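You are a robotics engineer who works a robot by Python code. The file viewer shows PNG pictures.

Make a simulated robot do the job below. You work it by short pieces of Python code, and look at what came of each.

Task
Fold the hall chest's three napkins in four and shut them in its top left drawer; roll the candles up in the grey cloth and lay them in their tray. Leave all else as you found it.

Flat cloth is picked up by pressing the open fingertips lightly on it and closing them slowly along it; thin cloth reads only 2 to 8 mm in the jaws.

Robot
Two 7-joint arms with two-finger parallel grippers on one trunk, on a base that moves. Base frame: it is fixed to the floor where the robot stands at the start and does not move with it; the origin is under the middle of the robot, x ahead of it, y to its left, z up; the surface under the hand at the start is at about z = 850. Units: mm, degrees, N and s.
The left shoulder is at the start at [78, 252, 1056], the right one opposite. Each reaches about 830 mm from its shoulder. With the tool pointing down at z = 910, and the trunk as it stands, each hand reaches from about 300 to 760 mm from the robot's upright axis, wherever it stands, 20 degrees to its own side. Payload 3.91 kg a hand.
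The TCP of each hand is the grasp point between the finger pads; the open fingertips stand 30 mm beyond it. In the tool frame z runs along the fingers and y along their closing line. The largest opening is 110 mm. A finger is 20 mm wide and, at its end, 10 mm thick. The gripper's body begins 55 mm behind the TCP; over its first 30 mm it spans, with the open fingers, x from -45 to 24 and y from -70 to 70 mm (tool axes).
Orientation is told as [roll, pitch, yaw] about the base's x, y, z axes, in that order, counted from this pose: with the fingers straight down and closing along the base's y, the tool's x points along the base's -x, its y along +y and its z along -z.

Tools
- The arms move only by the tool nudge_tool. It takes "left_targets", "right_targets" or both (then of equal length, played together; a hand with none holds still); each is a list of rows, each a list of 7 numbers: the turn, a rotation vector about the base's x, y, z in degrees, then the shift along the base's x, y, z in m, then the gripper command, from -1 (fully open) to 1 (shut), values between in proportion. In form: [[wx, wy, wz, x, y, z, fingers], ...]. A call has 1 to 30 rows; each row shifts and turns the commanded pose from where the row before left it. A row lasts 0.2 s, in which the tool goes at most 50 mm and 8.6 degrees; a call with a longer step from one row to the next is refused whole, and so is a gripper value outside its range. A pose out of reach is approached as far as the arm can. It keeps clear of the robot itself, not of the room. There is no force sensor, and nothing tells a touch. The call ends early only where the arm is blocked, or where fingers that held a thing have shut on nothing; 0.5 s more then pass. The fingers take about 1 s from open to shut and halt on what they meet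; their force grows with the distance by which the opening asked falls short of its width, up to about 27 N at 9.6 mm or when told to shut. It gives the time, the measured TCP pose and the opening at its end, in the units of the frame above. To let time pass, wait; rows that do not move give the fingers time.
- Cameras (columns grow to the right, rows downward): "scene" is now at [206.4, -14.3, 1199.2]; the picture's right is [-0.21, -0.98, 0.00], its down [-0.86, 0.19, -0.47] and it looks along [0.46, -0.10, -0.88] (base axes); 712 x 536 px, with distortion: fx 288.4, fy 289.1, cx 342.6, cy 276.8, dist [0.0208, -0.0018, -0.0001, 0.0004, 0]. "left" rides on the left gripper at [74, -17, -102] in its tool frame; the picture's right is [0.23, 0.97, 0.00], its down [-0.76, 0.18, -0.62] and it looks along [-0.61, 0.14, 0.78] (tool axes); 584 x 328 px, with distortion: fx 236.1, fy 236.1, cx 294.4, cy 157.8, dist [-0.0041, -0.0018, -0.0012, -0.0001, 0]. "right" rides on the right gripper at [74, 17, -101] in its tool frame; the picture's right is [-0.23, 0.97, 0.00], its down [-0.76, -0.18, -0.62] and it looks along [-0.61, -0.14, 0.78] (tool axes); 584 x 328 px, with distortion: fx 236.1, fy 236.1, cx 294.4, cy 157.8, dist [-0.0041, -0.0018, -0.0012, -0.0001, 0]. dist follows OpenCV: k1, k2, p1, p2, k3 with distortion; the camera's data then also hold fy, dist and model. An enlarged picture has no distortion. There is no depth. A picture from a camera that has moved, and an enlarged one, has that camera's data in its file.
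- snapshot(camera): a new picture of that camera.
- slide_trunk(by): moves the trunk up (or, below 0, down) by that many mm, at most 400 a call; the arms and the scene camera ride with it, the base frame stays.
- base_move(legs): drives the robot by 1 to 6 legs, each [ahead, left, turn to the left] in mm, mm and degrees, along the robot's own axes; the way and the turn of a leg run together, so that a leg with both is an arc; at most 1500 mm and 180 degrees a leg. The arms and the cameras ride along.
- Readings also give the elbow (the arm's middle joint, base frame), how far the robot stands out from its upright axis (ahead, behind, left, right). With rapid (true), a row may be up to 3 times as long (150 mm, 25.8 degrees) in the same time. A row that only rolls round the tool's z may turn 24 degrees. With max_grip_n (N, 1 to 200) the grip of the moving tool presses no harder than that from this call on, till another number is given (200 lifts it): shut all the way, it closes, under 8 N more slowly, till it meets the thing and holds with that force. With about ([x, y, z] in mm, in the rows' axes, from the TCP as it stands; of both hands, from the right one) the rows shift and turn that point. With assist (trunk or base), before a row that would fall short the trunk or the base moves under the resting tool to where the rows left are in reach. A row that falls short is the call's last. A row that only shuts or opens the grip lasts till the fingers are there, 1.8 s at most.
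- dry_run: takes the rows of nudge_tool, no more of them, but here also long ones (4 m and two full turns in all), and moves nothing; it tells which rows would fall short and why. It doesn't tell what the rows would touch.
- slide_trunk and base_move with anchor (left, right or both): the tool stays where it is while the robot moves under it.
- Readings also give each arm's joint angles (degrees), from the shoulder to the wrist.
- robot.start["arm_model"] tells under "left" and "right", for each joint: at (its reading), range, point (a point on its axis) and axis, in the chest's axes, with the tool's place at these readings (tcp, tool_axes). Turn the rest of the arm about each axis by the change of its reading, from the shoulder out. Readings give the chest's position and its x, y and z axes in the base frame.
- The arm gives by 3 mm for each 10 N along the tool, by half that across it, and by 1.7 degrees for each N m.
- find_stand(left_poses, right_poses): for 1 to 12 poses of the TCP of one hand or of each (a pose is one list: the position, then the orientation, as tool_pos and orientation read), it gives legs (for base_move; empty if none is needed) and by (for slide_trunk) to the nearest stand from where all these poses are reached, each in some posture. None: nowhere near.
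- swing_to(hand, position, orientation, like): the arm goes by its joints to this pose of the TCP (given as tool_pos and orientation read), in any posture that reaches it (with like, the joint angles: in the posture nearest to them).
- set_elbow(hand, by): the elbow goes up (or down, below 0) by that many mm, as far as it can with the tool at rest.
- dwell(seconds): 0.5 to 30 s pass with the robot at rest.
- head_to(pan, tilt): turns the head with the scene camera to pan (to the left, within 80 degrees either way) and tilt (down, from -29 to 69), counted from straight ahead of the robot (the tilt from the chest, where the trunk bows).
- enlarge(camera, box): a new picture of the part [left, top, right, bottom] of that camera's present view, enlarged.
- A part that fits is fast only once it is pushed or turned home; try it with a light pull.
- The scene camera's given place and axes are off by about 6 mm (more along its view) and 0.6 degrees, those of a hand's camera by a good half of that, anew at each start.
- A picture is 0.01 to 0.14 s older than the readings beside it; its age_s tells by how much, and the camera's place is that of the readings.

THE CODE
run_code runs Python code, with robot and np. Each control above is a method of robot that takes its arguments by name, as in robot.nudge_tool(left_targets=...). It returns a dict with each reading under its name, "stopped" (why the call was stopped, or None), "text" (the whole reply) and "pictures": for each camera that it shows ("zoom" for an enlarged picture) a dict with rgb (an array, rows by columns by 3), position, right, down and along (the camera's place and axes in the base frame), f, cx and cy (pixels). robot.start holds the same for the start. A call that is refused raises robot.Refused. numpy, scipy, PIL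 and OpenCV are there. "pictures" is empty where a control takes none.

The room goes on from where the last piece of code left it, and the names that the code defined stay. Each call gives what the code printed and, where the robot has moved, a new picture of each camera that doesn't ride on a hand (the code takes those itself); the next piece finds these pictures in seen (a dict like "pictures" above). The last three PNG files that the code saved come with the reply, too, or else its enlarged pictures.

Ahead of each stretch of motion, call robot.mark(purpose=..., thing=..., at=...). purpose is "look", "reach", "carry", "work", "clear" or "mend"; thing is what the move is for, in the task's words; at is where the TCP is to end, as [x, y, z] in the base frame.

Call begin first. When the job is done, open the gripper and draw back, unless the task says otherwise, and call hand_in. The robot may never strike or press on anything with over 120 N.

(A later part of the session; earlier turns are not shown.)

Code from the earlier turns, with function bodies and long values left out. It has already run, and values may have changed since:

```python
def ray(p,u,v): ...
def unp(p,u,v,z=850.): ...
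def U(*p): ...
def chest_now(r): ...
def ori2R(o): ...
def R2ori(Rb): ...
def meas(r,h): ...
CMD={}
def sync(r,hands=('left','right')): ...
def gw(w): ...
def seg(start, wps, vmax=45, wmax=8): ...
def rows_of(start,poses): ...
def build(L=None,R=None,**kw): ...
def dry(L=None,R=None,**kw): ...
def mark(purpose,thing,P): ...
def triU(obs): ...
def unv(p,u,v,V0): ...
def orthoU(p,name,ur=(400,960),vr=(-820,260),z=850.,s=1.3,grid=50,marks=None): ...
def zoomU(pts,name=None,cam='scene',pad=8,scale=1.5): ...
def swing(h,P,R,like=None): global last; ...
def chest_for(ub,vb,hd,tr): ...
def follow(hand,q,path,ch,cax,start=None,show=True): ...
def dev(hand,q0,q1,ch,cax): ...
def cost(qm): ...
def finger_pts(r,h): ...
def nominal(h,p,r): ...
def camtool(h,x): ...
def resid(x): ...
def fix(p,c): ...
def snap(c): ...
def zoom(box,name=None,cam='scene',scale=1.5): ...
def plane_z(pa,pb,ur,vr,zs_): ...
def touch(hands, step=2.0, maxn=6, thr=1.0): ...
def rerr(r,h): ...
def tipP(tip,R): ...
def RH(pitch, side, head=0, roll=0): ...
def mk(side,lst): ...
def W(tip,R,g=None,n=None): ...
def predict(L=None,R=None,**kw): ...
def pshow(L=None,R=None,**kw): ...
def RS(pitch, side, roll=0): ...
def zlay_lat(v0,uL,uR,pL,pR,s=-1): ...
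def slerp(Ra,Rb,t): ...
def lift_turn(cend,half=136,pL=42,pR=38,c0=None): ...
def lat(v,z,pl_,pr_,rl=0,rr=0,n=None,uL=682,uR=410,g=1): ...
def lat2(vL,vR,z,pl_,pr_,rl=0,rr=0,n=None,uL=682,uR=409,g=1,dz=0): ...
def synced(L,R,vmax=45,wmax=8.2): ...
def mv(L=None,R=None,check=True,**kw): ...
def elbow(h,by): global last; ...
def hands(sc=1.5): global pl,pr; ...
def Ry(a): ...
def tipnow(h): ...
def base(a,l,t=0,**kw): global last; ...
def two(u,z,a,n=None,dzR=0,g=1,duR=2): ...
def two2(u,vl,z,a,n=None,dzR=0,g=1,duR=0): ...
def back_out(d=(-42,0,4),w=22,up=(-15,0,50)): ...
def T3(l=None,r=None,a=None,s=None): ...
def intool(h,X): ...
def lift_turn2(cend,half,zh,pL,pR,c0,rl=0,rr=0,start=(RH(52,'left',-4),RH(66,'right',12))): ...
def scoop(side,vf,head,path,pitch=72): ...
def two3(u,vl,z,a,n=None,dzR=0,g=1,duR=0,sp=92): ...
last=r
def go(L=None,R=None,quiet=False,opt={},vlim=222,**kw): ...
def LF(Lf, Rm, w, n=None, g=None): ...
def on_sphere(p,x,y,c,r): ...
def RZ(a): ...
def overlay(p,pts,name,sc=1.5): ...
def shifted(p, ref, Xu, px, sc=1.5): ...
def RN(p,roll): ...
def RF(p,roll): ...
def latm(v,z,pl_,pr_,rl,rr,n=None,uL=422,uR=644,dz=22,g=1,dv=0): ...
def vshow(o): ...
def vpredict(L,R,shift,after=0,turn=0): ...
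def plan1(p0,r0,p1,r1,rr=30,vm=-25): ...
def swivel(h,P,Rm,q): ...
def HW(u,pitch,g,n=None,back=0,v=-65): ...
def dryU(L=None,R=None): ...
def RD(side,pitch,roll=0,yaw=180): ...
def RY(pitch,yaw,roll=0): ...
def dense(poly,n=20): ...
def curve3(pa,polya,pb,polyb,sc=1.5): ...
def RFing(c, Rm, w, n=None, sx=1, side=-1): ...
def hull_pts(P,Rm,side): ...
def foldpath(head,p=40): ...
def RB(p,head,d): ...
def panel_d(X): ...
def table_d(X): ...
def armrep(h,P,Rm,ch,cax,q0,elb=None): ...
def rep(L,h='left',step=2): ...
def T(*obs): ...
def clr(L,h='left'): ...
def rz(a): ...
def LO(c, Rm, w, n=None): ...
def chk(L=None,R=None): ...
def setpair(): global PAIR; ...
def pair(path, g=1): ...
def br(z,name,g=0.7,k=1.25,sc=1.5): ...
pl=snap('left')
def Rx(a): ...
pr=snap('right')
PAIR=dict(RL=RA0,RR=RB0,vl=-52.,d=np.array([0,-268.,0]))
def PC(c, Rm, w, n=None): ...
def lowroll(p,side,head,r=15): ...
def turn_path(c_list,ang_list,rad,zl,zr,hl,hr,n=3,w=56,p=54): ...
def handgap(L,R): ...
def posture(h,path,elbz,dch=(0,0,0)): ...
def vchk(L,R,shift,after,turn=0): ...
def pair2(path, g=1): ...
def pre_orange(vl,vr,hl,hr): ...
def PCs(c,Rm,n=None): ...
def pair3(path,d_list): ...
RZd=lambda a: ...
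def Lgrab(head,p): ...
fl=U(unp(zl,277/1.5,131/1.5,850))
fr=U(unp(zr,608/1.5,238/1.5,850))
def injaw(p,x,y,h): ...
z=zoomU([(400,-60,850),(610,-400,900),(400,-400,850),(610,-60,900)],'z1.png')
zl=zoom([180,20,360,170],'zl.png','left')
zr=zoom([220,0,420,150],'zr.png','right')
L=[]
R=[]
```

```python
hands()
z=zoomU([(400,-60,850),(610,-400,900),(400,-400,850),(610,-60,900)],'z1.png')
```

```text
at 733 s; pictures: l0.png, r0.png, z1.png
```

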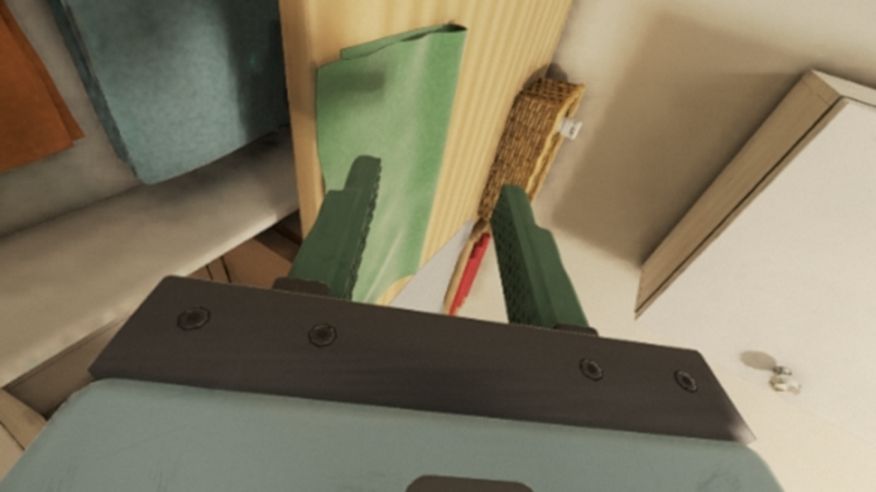

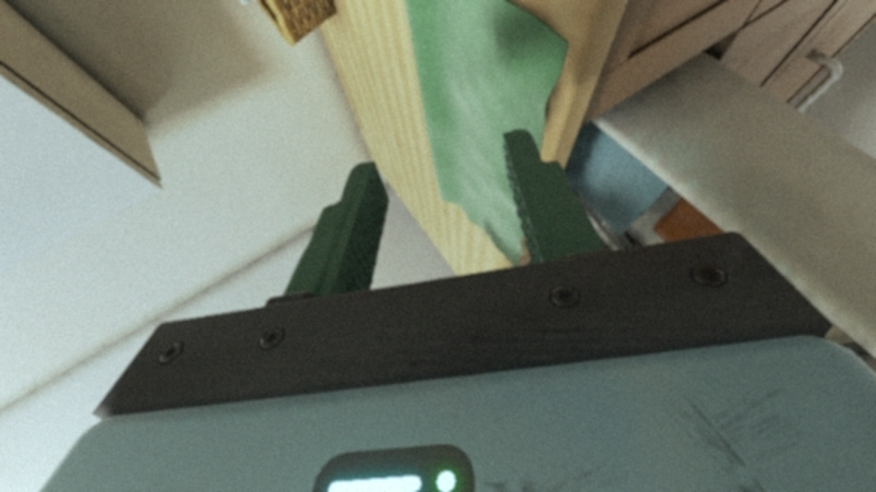

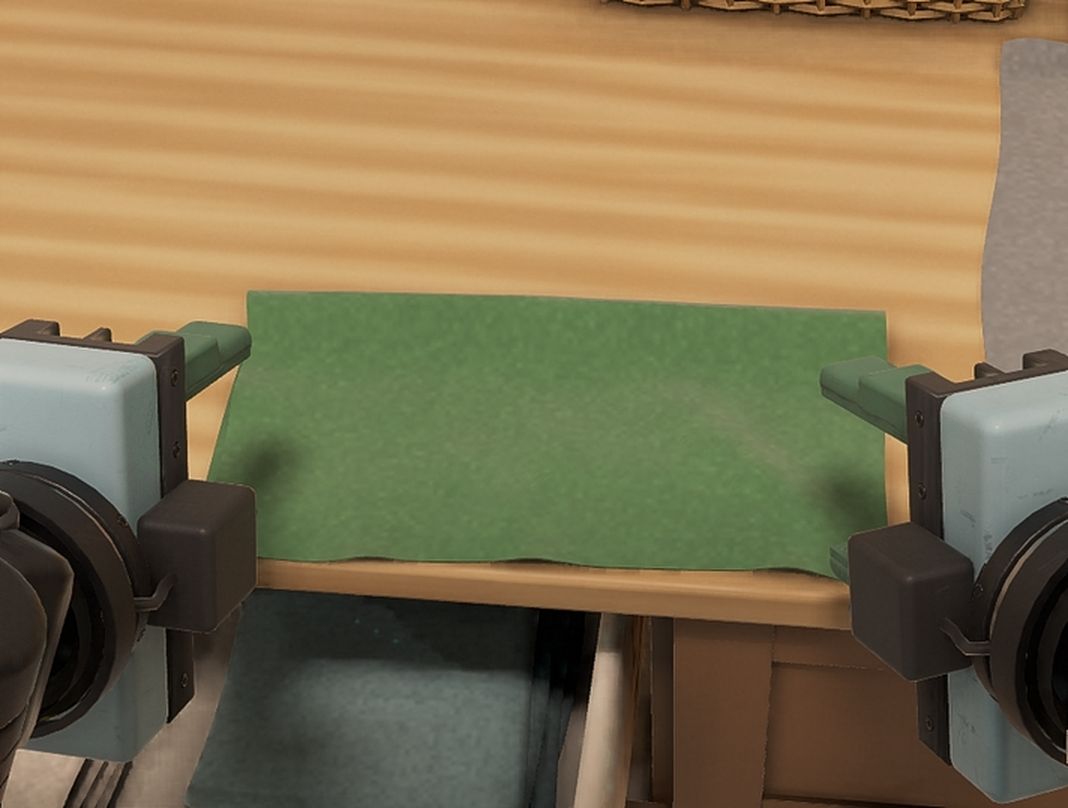

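```python
for p,x,y in [(pl,317,68),(pl,341,50),(pl,466,28),(pr,568,42)]: print([U(unp(p,x/1.5,y/1.5,zz)).round() for zz in (850,862)])
```

```text
[array([427., -97., 850.]), array([415., -91., 862.])]
[array([441., -92., 850.]), array([428., -86., 862.])]
[array([566., -94., 850.]), array([541., -88., 862.])]
[array([ 439., -360.,  850.]), array([ 429., -370.,  862.])]
at 733 s; pictures: none, as the robot has not moved
```

```python
cs=[(499,-226),(520,-222),(540,-215),(550,-206),(545,-200),(531,-198)]; an=[92.5,77,58,38,18,0]
HL=[-18,-24,-32,-40,-46,-50]; HR=[20,21,22,24,26,28]
L0,R0=turn_path([cs[0]]*2,[an[0]]*2,72,880,880,[HL[0]]*2,[HR[0]]*2,n=4); L1,R1=turn_path([cs[0]],[an[0]],72,855,855,[HL[0]],[HR[0]],n=2)
L0=L0[:1]+L1; R0=R0[:1]+R1
L2,R2=turn_path(cs[1:],an[1:],72,849,849,HL[1:],HR[1:],n=3)
chk(L0+L2,R0+R2); print(handgap(L0+L2,R0+R2)); print(dryU(L0+L2,R0+R2))
```

```text
left err 0.0 fore-panel 235 wrist-table/panel [126. 209.] hull panel 140.0 table 18.0 low v None | elbow v -33.0 146.0 end [ 231.  -33. 1146.] q2 10.0 q4 114.0 q6 -57.0 30.0 q7 11.0 17.0
right err 0.0 fore-panel 221 wrist-table/panel [129. 219.] hull panel 154.0 table 18.0 low v None | elbow v -698.0 -554.0 end [ 207. -554. 1066.] q2 2.0 q4 102.0 q6 -54.0 -47.0 q7 -8.0 -6.0
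[134. 114.  94.  75.  75.  75.  77.  81.  85.  88.  92.  98.  94.  85.  78.  68.  59.  53.  45.  39.  30.]
every row is in reach
at 733 s; pictures: scene
```

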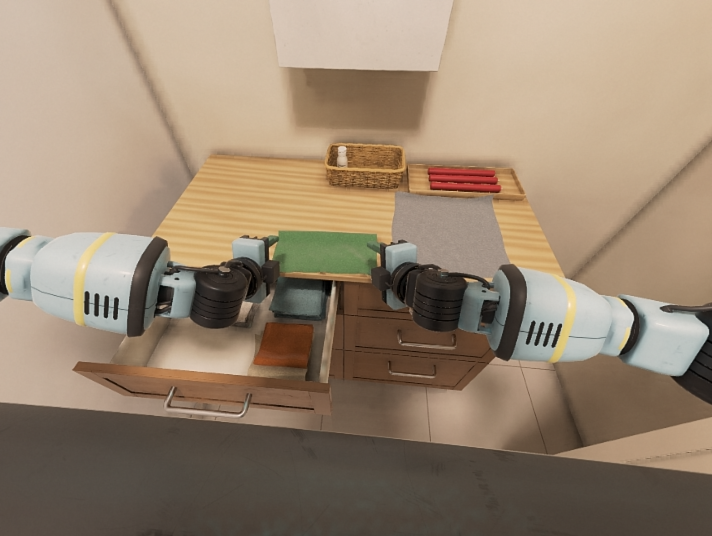

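```python
mark('reach','green napkin',(490,-226,895))
r=mv(L0,R0,vlim=240)
touch(['left','right'],1.5,7,thr=0.7)
zl_=855+(CMD['left']['P'][2]-L0[-1][0][2]); zr_=855+(CMD['right']['P'][2]-R0[-1][0][2]); print(zl_,zr_)
L2,R2=turn_path(cs[1:],an[1:],72,zl_-0.3,zr_-0.3,HL[1:],HR[1:],n=3)
mark('work','green napkin',(520,-198,895))
r=mv(L2[:3],R2[:3],vlim=240)
z=zoomU([(380,-30,850),(700,-400,850),(380,-400,850),(700,-30,850)],'z1.png')
```

```text
left t 734.9 at [ 492.8 -152.4  902.4] err [-0.5 -0.6  0.7] rot err [ 0.1  0.2 -0.1] w 55.6 elbow [ 185.  108. 1167.] q [ 100.   37. -115.   93.   15.  -35.   15.]
right t 734.9 at [ 500.3 -301.1  901.4] err [ 0.7 -0.8 -0.3] rot err [ 0.1 -0.2 -0.2] w 56.3 elbow [ 207. -617. 1072.] q [ 82.  13. -88.  77.  16. -50.  -6.]
left cmd 900.2 z 900.1 lag -0.8
right cmd 900.2 z 900.2 lag 0.3
left cmd 898.7 z 899.3 lag -0.1
right cmd 898.7 z 898.6 lag 0.2
left cmd 897.2 z 898.2 lag 0.3
right cmd 897.2 z 897.5 lag 0.6
left cmd 895.7 z 897.0 lag 0.6
right cmd 895.7 z 896.8 lag 1.4
left cmd 894.2 z 896.7 lag 1.8
847.5 849.0
left t 739.4 at [ 603.3 -159.5  897.8] err [-1.8 -0.8  3.9] rot err [-0.   0.2  0. ] w 54.9 elbow [ 230.   -1. 1170.] q [ 104.   15. -138.   44.   27.   18.   13.]
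right t 739.4 at [ 491.1 -253.5  896.6] err [ 0.2 -0.7  1.2] rot err [ 0.1 -0.2 -0.1] w 56.0 elbow [ 211. -583. 1071.] q [ 82.   7. -89.  72.  17. -47.  -7.]
at 739 s; pictures: scene, z1.png
```

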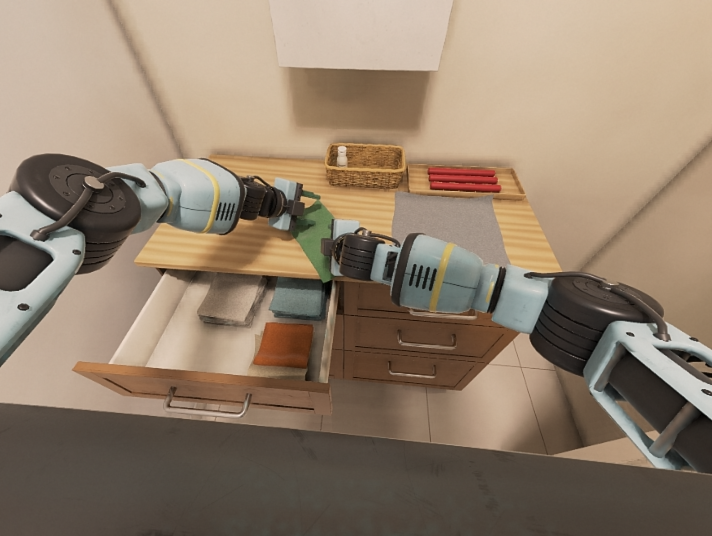

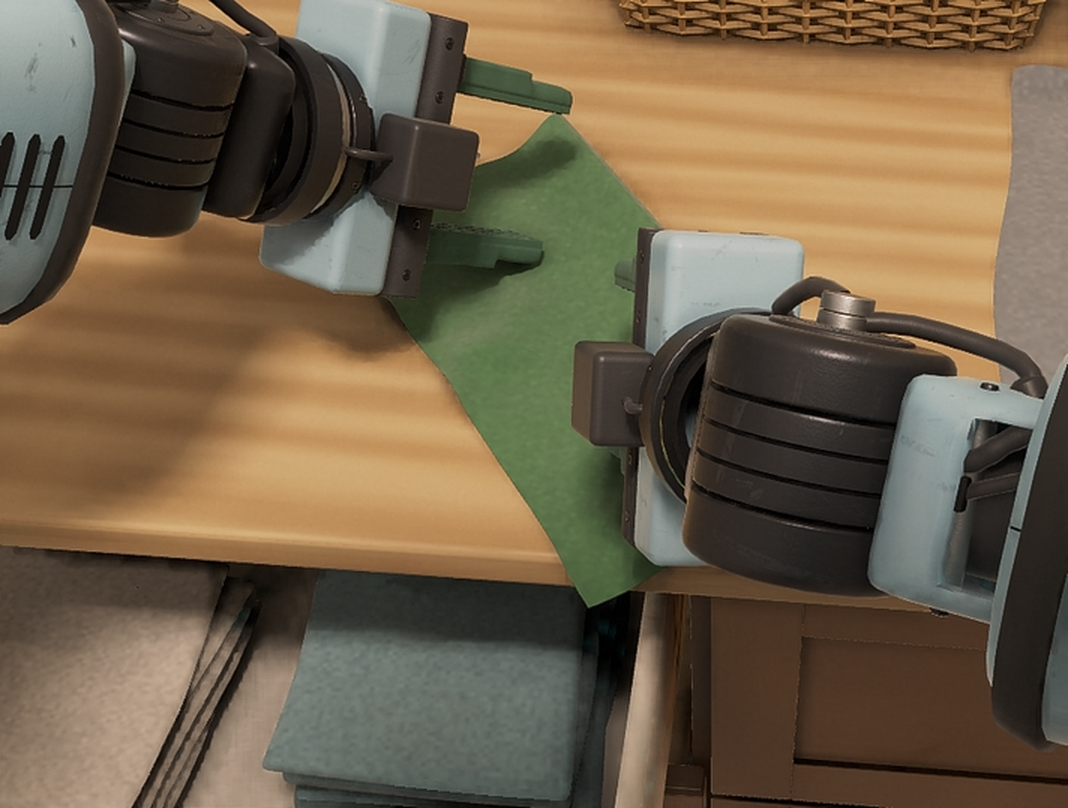

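```python
L2,R2=turn_path(cs[4:],an[4:],72,zl_+2,zr_-0.3,HL[4:],HR[4:],n=3)
L3,R3=turn_path([cs[-1]],[an[-1]],72,875,875,[HL[-1]],[HR[-1]],n=2)
L4=[W((480,-110,925),RH(60,'left',-34),gw(56),5),W((385,-140,890),RH(68,'left',-20),gw(56),5),W((366,-146,860),RH(72,'left',-18),gw(56),2)]
R4=[W((410,-245,905),RH(62,'right',22),gw(56),5),W((372,-250,875),RH(70,'right',18),gw(56),5),W((366,-250,860),RH(72,'right',18),gw(56),2)]
chk(L2+L3+L4,R2+R3+R4); print(handgap(L2+L3+L4,R2+R3+R4).min())
r=mv(L2+L3+L4,R2+R3+R4,vlim=240)
hands()
o=orthoU(snap('scene'),'o.png',(350,700),(-340,-60),z=852,s=2.4,grid=25)
```

```text
left err 0.0 fore-panel 125 wrist-table/panel [125.  88.] hull panel 21.0 table 17.0 low v None | elbow v -36.0 193.0 end [  77.  178. 1069.] q2 9.0 q4 119.0 q6 -54.0 31.0 q7 -7.0 16.0
right err 0.0 fore-panel 140 wrist-table/panel [132.  90.] hull panel 21.0 table 26.0 low v None | elbow v -621.0 -553.0 end [ 169. -613. 1009.] q2 2.0 q4 101.0 q6 -74.0 -48.0 q7 -8.0 7.0
30.0
left t 743.8 at [ 338.7 -137.7  871. ] err [-0.2 -0.5  1.7] rot err [-0.1 -0.2  0.1] w 55.6 elbow [  98.  173. 1089.] q [  77.   51. -111.  117.  -37.  -58.   22.]
right t 743.8 at [ 338.9 -259.2  869.5] err [ 0.  -0.4  0.2] rot err [ 0.1 -0.2 -0. ] w 56.3 elbow [ 168. -613. 1009.] q [  70.   12. -102.   98.  -24.  -74.    8.]
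at 744 s; pictures: scene, l0.png, r0.png, o.png
```

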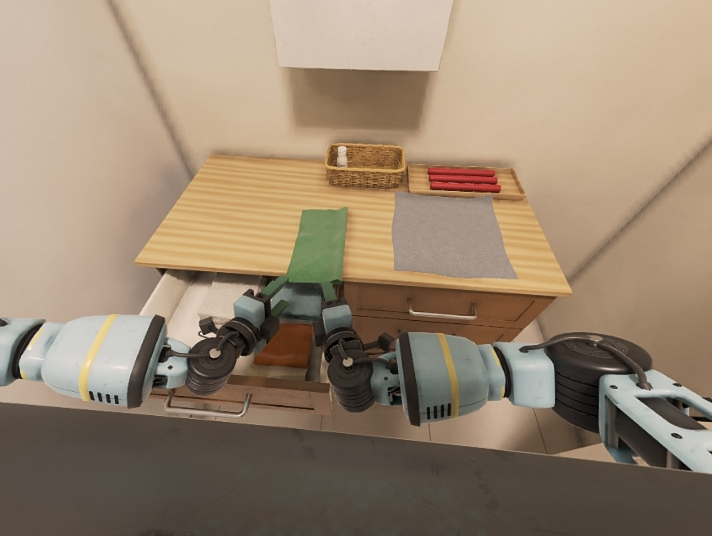

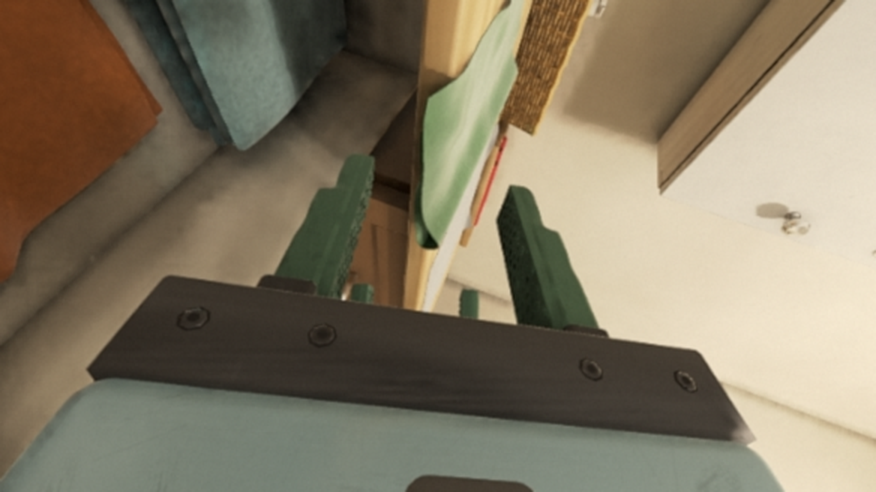

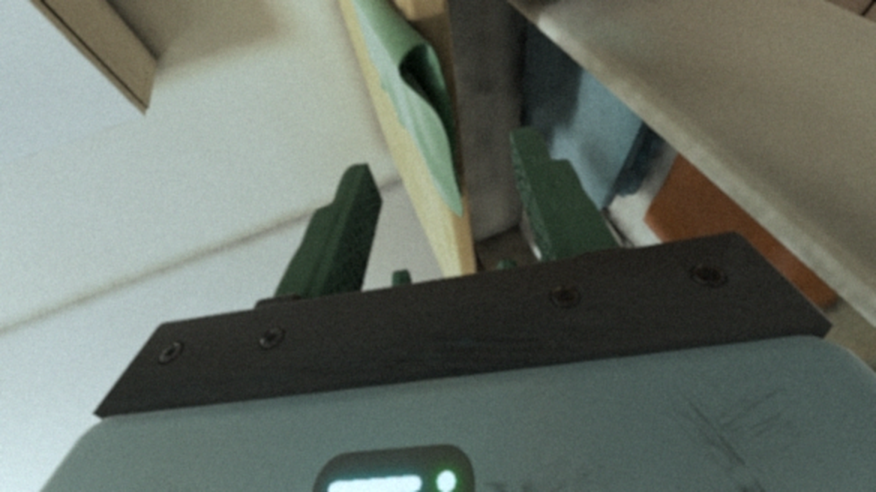

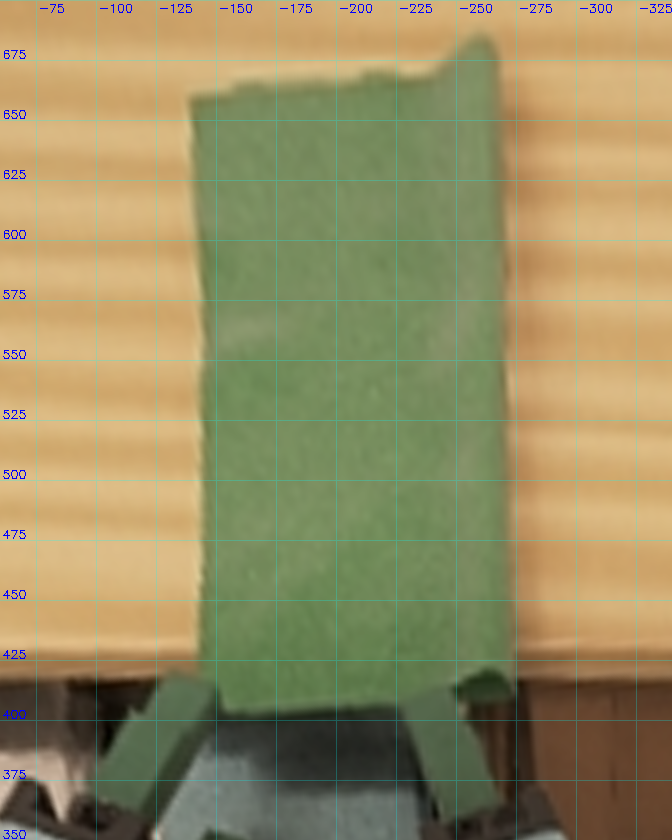

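```python
PL=[(385,850,64,1),(423,846,64,3),(420,849,40,2),(418,853,18,2),(420,855,0,2),(420,855,0,1)]
PR=[(385,852,70,1),(429,849,70,3),(426,851,44,2),(423,854,18,2),(425,856,0,2),(425,856,0,1)]
L=scoop('left',-166,-18,PL); R=scoop('right',-256,18,PR)
chk(L,R); print(handgap(L,R).min())
mark('reach','green napkin',(395,-210,864))
r=mv(L,R,vlim=240)
zl=zoom([230,20,360,180],'zl.png','left'); zr=zoom([225,10,330,155],'zr.png','right')
z=zoomU([(370,-90,850),(680,-330,850),(370,-330,850),(680,-90,850)],'z1.png')
```

```text
left err 0.0 fore-panel 114 wrist-table/panel [159.  84.] hull panel 39.0 table 93.0 low v None | elbow v 138.0 158.0 end [ 130.  142. 1084.] q2 43.0 q4 112.0 q6 -56.0 -53.0 q7 22.0 24.0
right err 0.0 fore-panel 134 wrist-table/panel [154.  92.] hull panel 39.0 table 87.0 low v None | elbow v -623.0 -601.0 end [ 180. -605. 1023.] q2 10.0 q4 96.0 q6 -70.0 -63.0 q7 9.0 10.0
31.0
left t 746.4 at [ 392.4 -160.7  864.9] err [-0.4 -0.3  0.6] rot err [0.1 0.3 0.1] w 2.1 elbow [ 130.  143. 1085.] q [  80.   44. -110.  107.  -32.  -53.   22.]
right t 746.4 at [ 398.  -260.2  864.8] err [ 0.2 -0.3 -0.5] rot err [ 0.1 -0.2 -0. ] w 2.1 elbow [ 180. -605. 1022.] q [  73.   11. -100.   88.  -22.  -65.    9.]
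at 746 s; pictures: scene, zl.png, zr.png, z1.png
```

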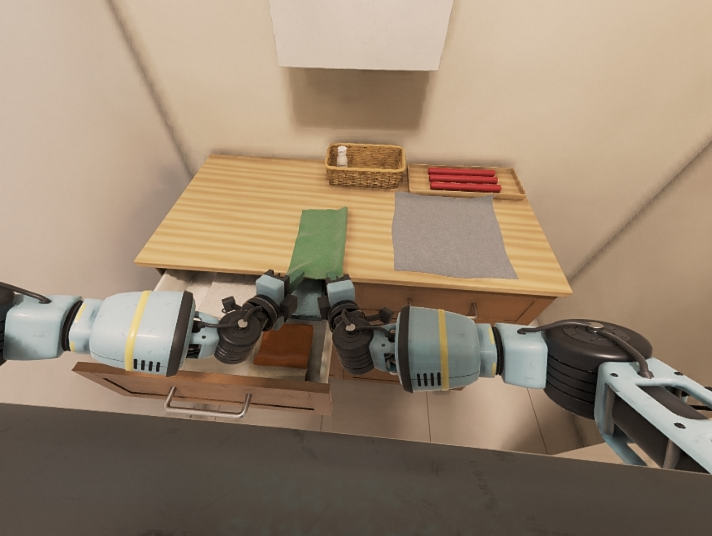

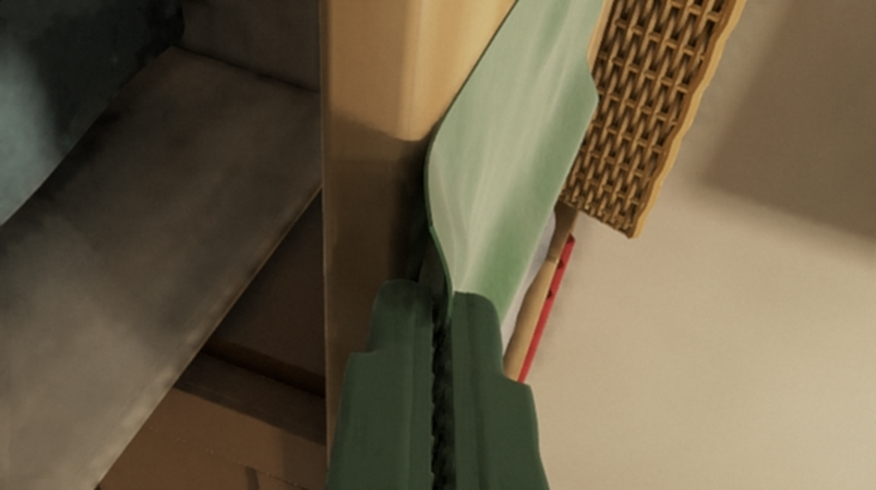

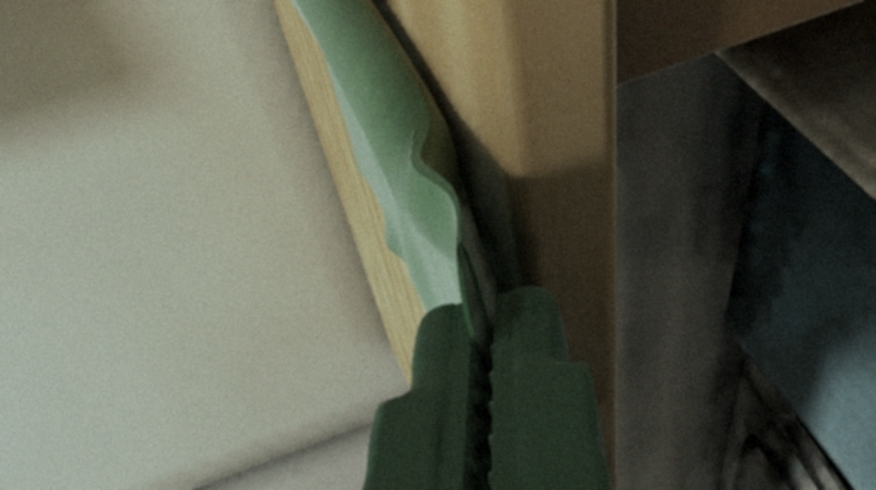

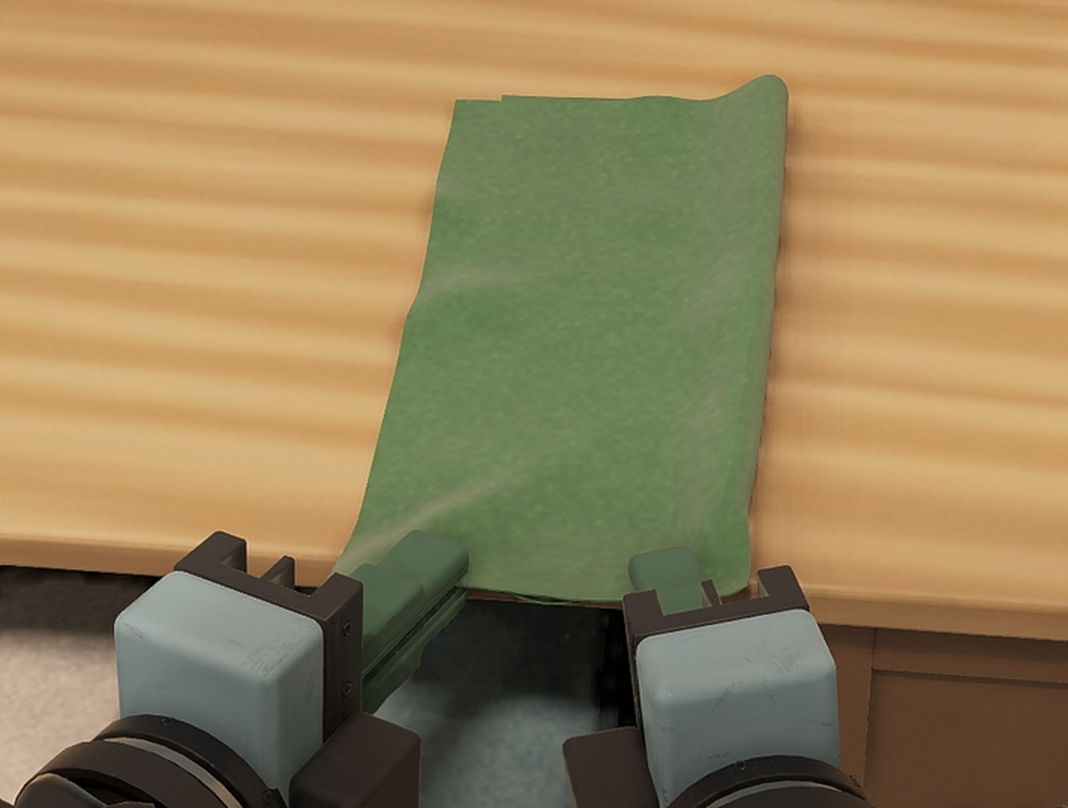

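```python
setpair(); PAIR['d']=PAIR['d']+[0,1,0]; print(PAIR['vl'],PAIR['d'])
L,R=pair2([(418,915,20,20,0,3),(412,985,44,44,0,4),(392,1030,58,58,0,4),(362,1030,63,63,0,3)])
chk(L,R); print(handgap(L,R).min())
mark('work','green napkin',(357,-210,1058))
r=mv(L,R,vlim=240)
hands()
z=zoomU([(300,-100,1040),(430,-320,1040),(300,-320,760),(430,-100,760)],'z1.png')
```

```text
-169.24919696232905 [  5.         -80.87700759   1.        ]
left err 0.0 fore-panel 163 wrist-table/panel [175. 141.] hull panel 81.0 table 100.0 low v None | elbow v 137.0 156.0 end [ 154.  142. 1288.] q2 43.0 q4 117.0 q6 -61.0 -43.0 q7 -39.0 17.0
right err 0.0 fore-panel 174 wrist-table/panel [171. 145.] hull panel 86.0 table 95.0 low v None | elbow v -618.0 -595.0 end [ 237. -597. 1158.] q2 9.0 q4 98.0 q6 -87.0 -65.0 q7 -24.0 4.0
32.0
left t 749.7 at [ 356.9 -162.1 1059.9] err [-1.  -1.7  1.5] rot err [-0.2  0.1 -0.1] w 2.1 elbow [ 153.  138. 1301.] q [ 129.   43. -114.  107.  106.  -58.  -39.]
right t 749.7 at [ 361.4 -259.5 1054.6] err [ 0.3 -0.6  0.2] rot err [ 0.  -0.2 -0.1] w 2.1 elbow [ 236. -599. 1161.] q [ 97.  10. -73.  89.  75. -86. -21.]
at 750 s; pictures: scene, l0.png, r0.png, z1.png
```

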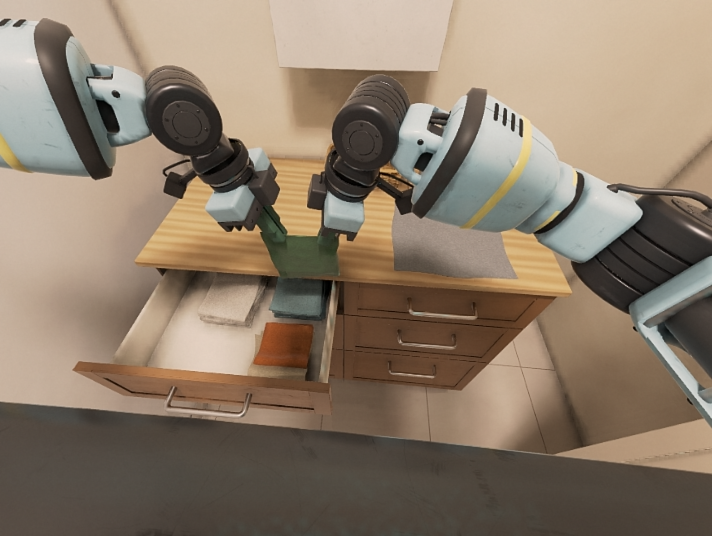

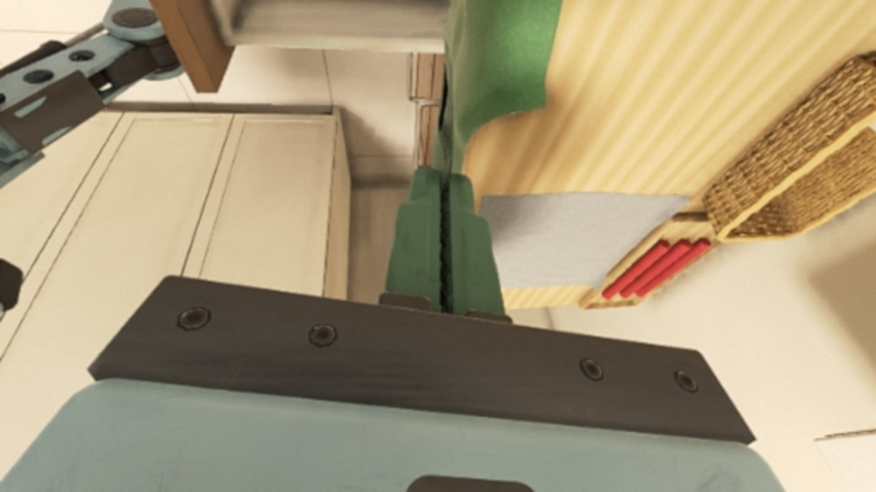

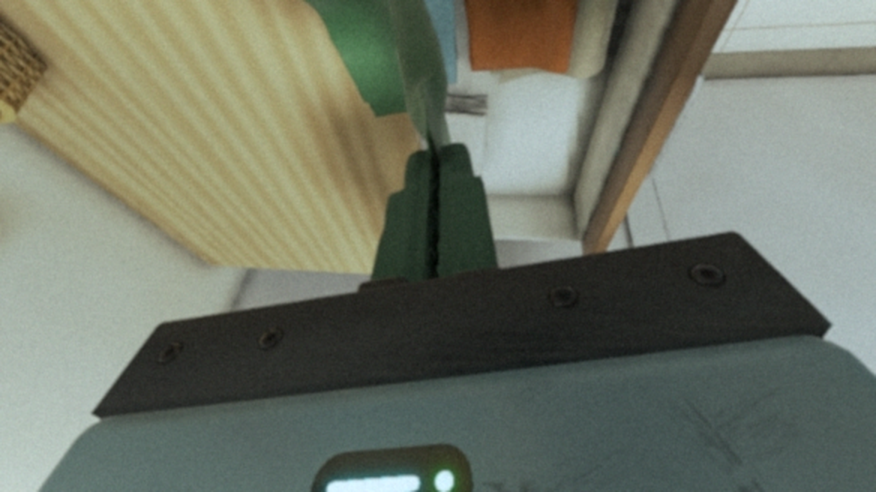

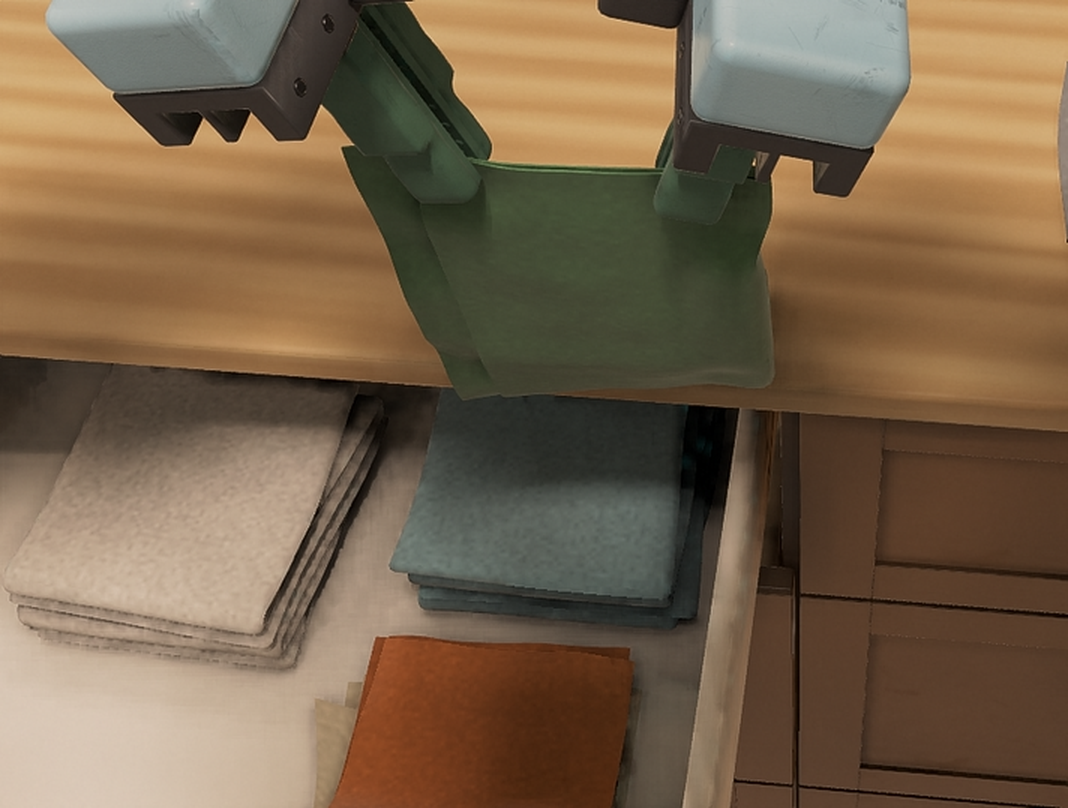

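```python
L,R=pair2([(350,1075,64,64,0,3),(335,1085,66,66,0,2),(335,1040,66,66,0,3)])
chk(L,R)
r=mv(L,R,vlim=240)
z=zoomU([(280,-100,1040),(430,-320,1040),(280,-320,760),(430,-100,760)],'z1.png')
hands()
```

```text
left err 0.0 fore-panel 442 wrist-table/panel [363. 391.] hull panel 287.0 table 275.0 low v None | elbow v 140.0 146.0 end [ 144.  145. 1306.] q2 43.0 q4 111.0 q6 -66.0 -60.0 q7 -39.0 -37.0
right err 0.0 fore-panel 424 wrist-table/panel [359. 389.] hull panel 285.0 table 270.0 low v None | elbow v -600.0 -595.0 end [ 236. -600. 1162.] q2 9.0 q4 92.0 q6 -92.0 -88.0 q7 -20.0 -17.0
left t 751.8 at [ 332.4 -162.  1070.1] err [-0.  -1.6  1.5] rot err [ 0.   0.2 -0.1] w 2.1 elbow [ 145.  144. 1309.] q [ 132.   44. -115.  111.  109.  -60.  -37.]
right t 751.8 at [ 335.9 -258.8 1064.8] err [0.6 0.2 0.4] rot err [0.1 0.  0.1] w 2.1 elbow [ 238. -600. 1164.] q [ 97.  10. -72.  92.  78. -88. -17.]
at 753 s; pictures: scene, z1.png, l0.png, r0.png
```

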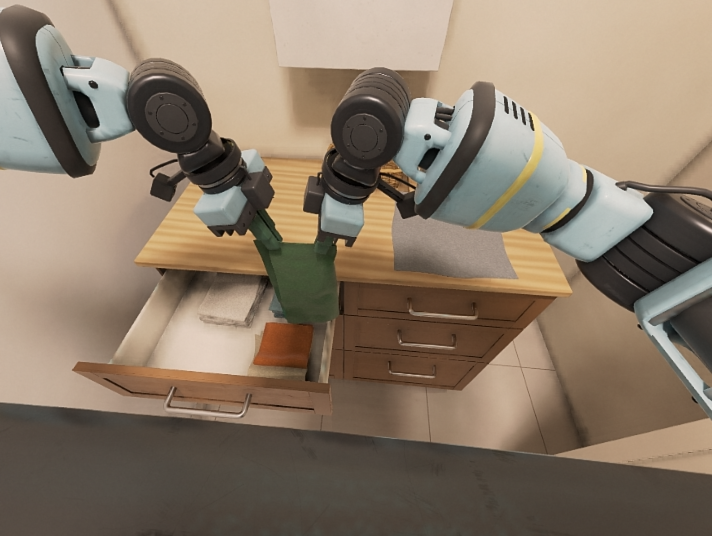

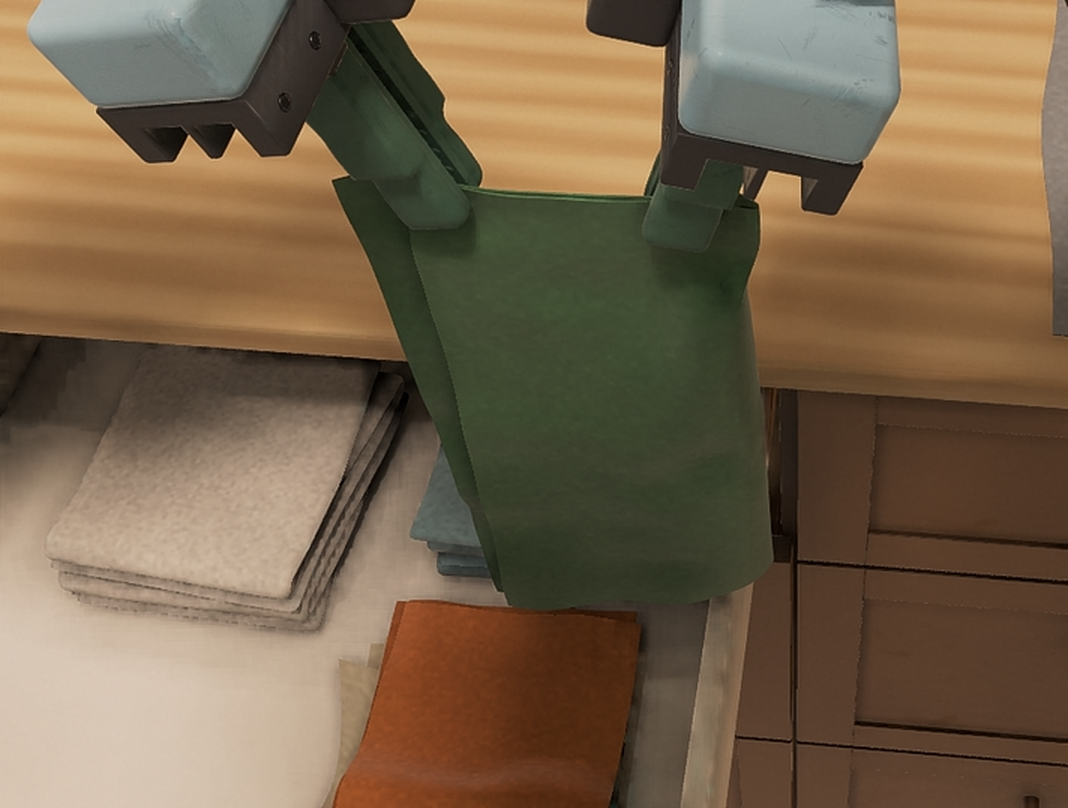

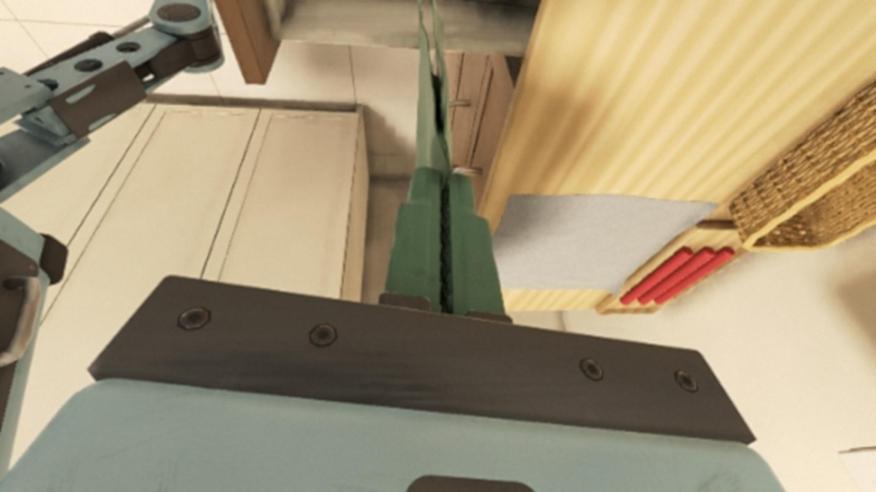

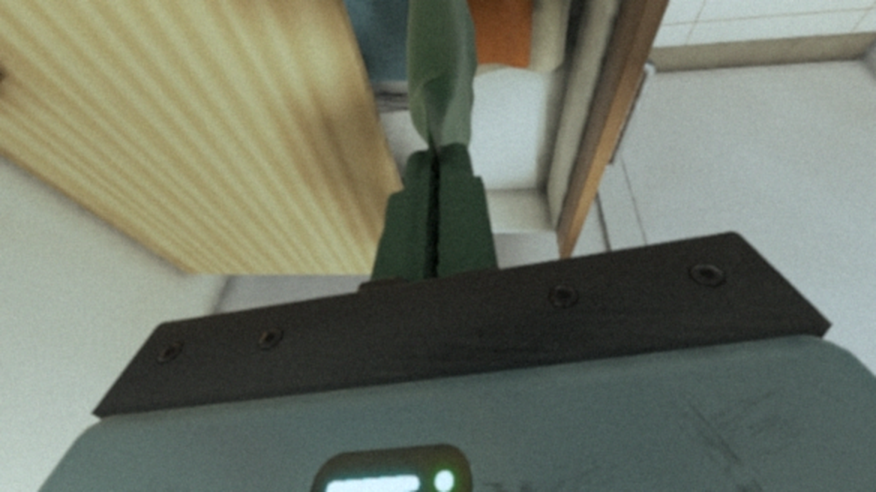

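```python
L,R=pair2([(400,1022,63,63,0,3),(452,1000,61,61,0,3),(497,972,59,59,0,3),(540,942,54,54,0,4)])
chk(L,R)
mark('work','green napkin',(533,-210,970))
r=mv(L,R,vlim=240)
z=zoomU([(350,-90,850),(580,-330,950),(350,-330,850),(580,-90,950)],'z1.png')
hands()
```

```text
left err 0.0 fore-panel 386 wrist-table/panel [244. 392.] hull panel 284.0 table 142.0 low v None | elbow v 45.0 137.0 end [ 220.   45. 1223.] q2 25.0 q4 107.0 q6 -60.0 -50.0 q7 -65.0 -40.0
right err 0.0 fore-panel 375 wrist-table/panel [240. 389.] hull panel 283.0 table 138.0 low v None | elbow v -597.0 -486.0 end [ 226. -486. 1157.] q2 -10.0 q4 88.0 q6 -87.0 -65.0 q7 -60.0 -21.0
left t 756.5 at [ 530.9 -161.5  970.2] err [-0.7 -1.   0.8] rot err [-0.1  0.1 -0. ] w 2.1 elbow [ 220.   45. 1221.] q [ 110.   25. -111.   63.  107.  -51.  -65.]
right t 756.5 at [ 535.8 -260.   965.6] err [ 0.5 -1.1 -0.3] rot err [-0.1 -0.1  0.1] w 2.1 elbow [ 225. -484. 1157.] q [ 96. -10. -74.  29.  72. -65. -61.]
at 757 s; pictures: scene, z1.png, l0.png, r0.png
```

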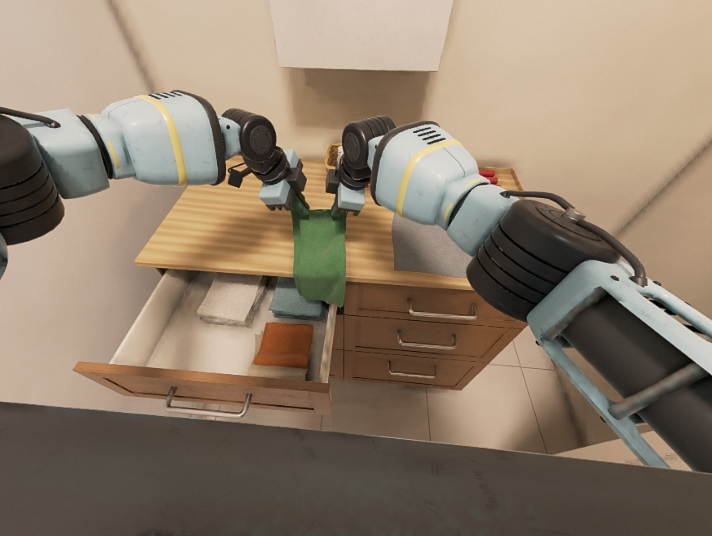

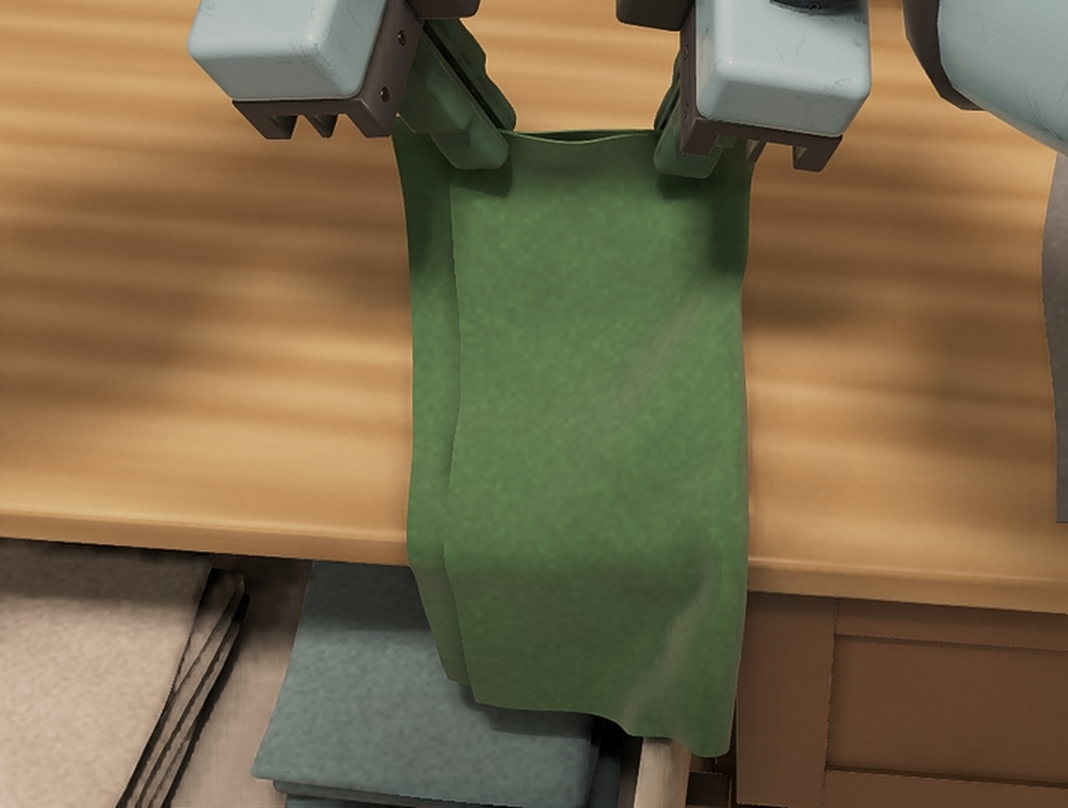

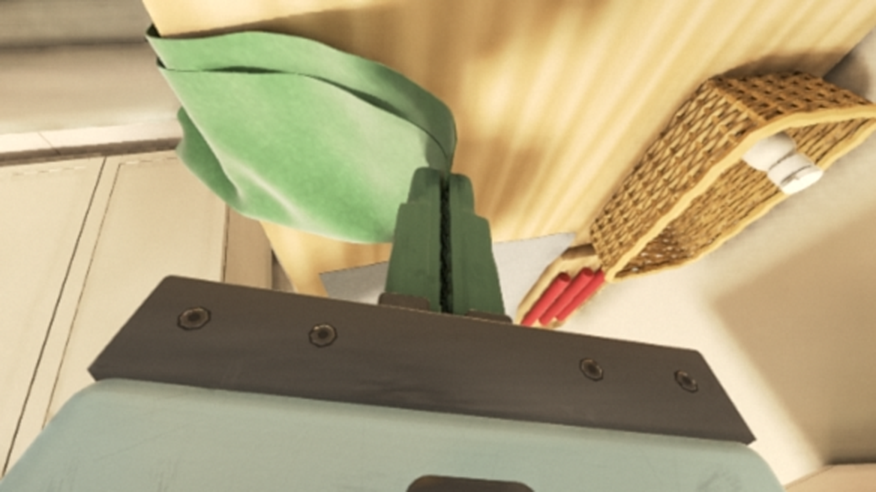

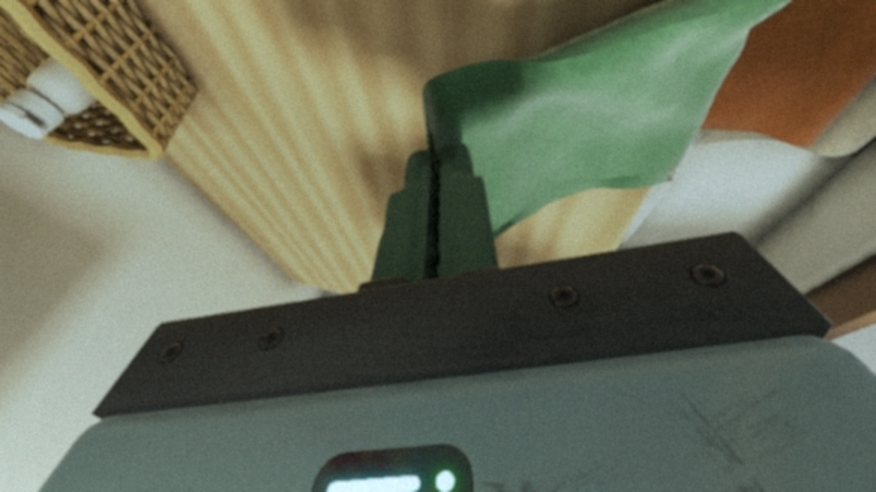

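```python
L,R=pair2([(585,953,40,40,0,5)]); chk(L,R)
r=mv(L,R,vlim=240)
hands()
o=orthoU(snap('scene'),'o.png',(340,640),(-340,-80),z=850,s=2.6,grid=25)
```

```text
left err 0.0 fore-panel 380 wrist-table/panel [239. 398.] hull panel 305.0 table 130.0 low v None | elbow v 44.0 45.0 end [ 220.   44. 1219.] q2 24.0 q4 63.0 q6 -48.0 -38.0 q7 -65.0 -62.0
right err 0.0 fore-panel 371 wrist-table/panel [237. 400.] hull panel 306.0 table 127.0 low v None | elbow v -486.0 -484.0 end [ 224. -484. 1155.] q2 -10.0 q4 30.0 q6 -63.0 -53.0 q7 -60.0 -60.0
left t 758.4 at [ 570.1 -161.3  978.2] err [-0.  -0.9  0.7] rot err [-0.1  0.1  0.1] w 2.1 elbow [ 220.   42. 1221.] q [ 111.   24. -113.   63.   99.  -37.  -62.]
right t 758.4 at [ 575.4 -259.5  975.2] err [ 0.8 -0.5  0.1] rot err [-0.1 -0.2  0.2] w 2.1 elbow [ 224. -485. 1155.] q [ 96. -10. -76.  29.  65. -52. -60.]
at 759 s; pictures: scene, l0.png, r0.png, o.png
```

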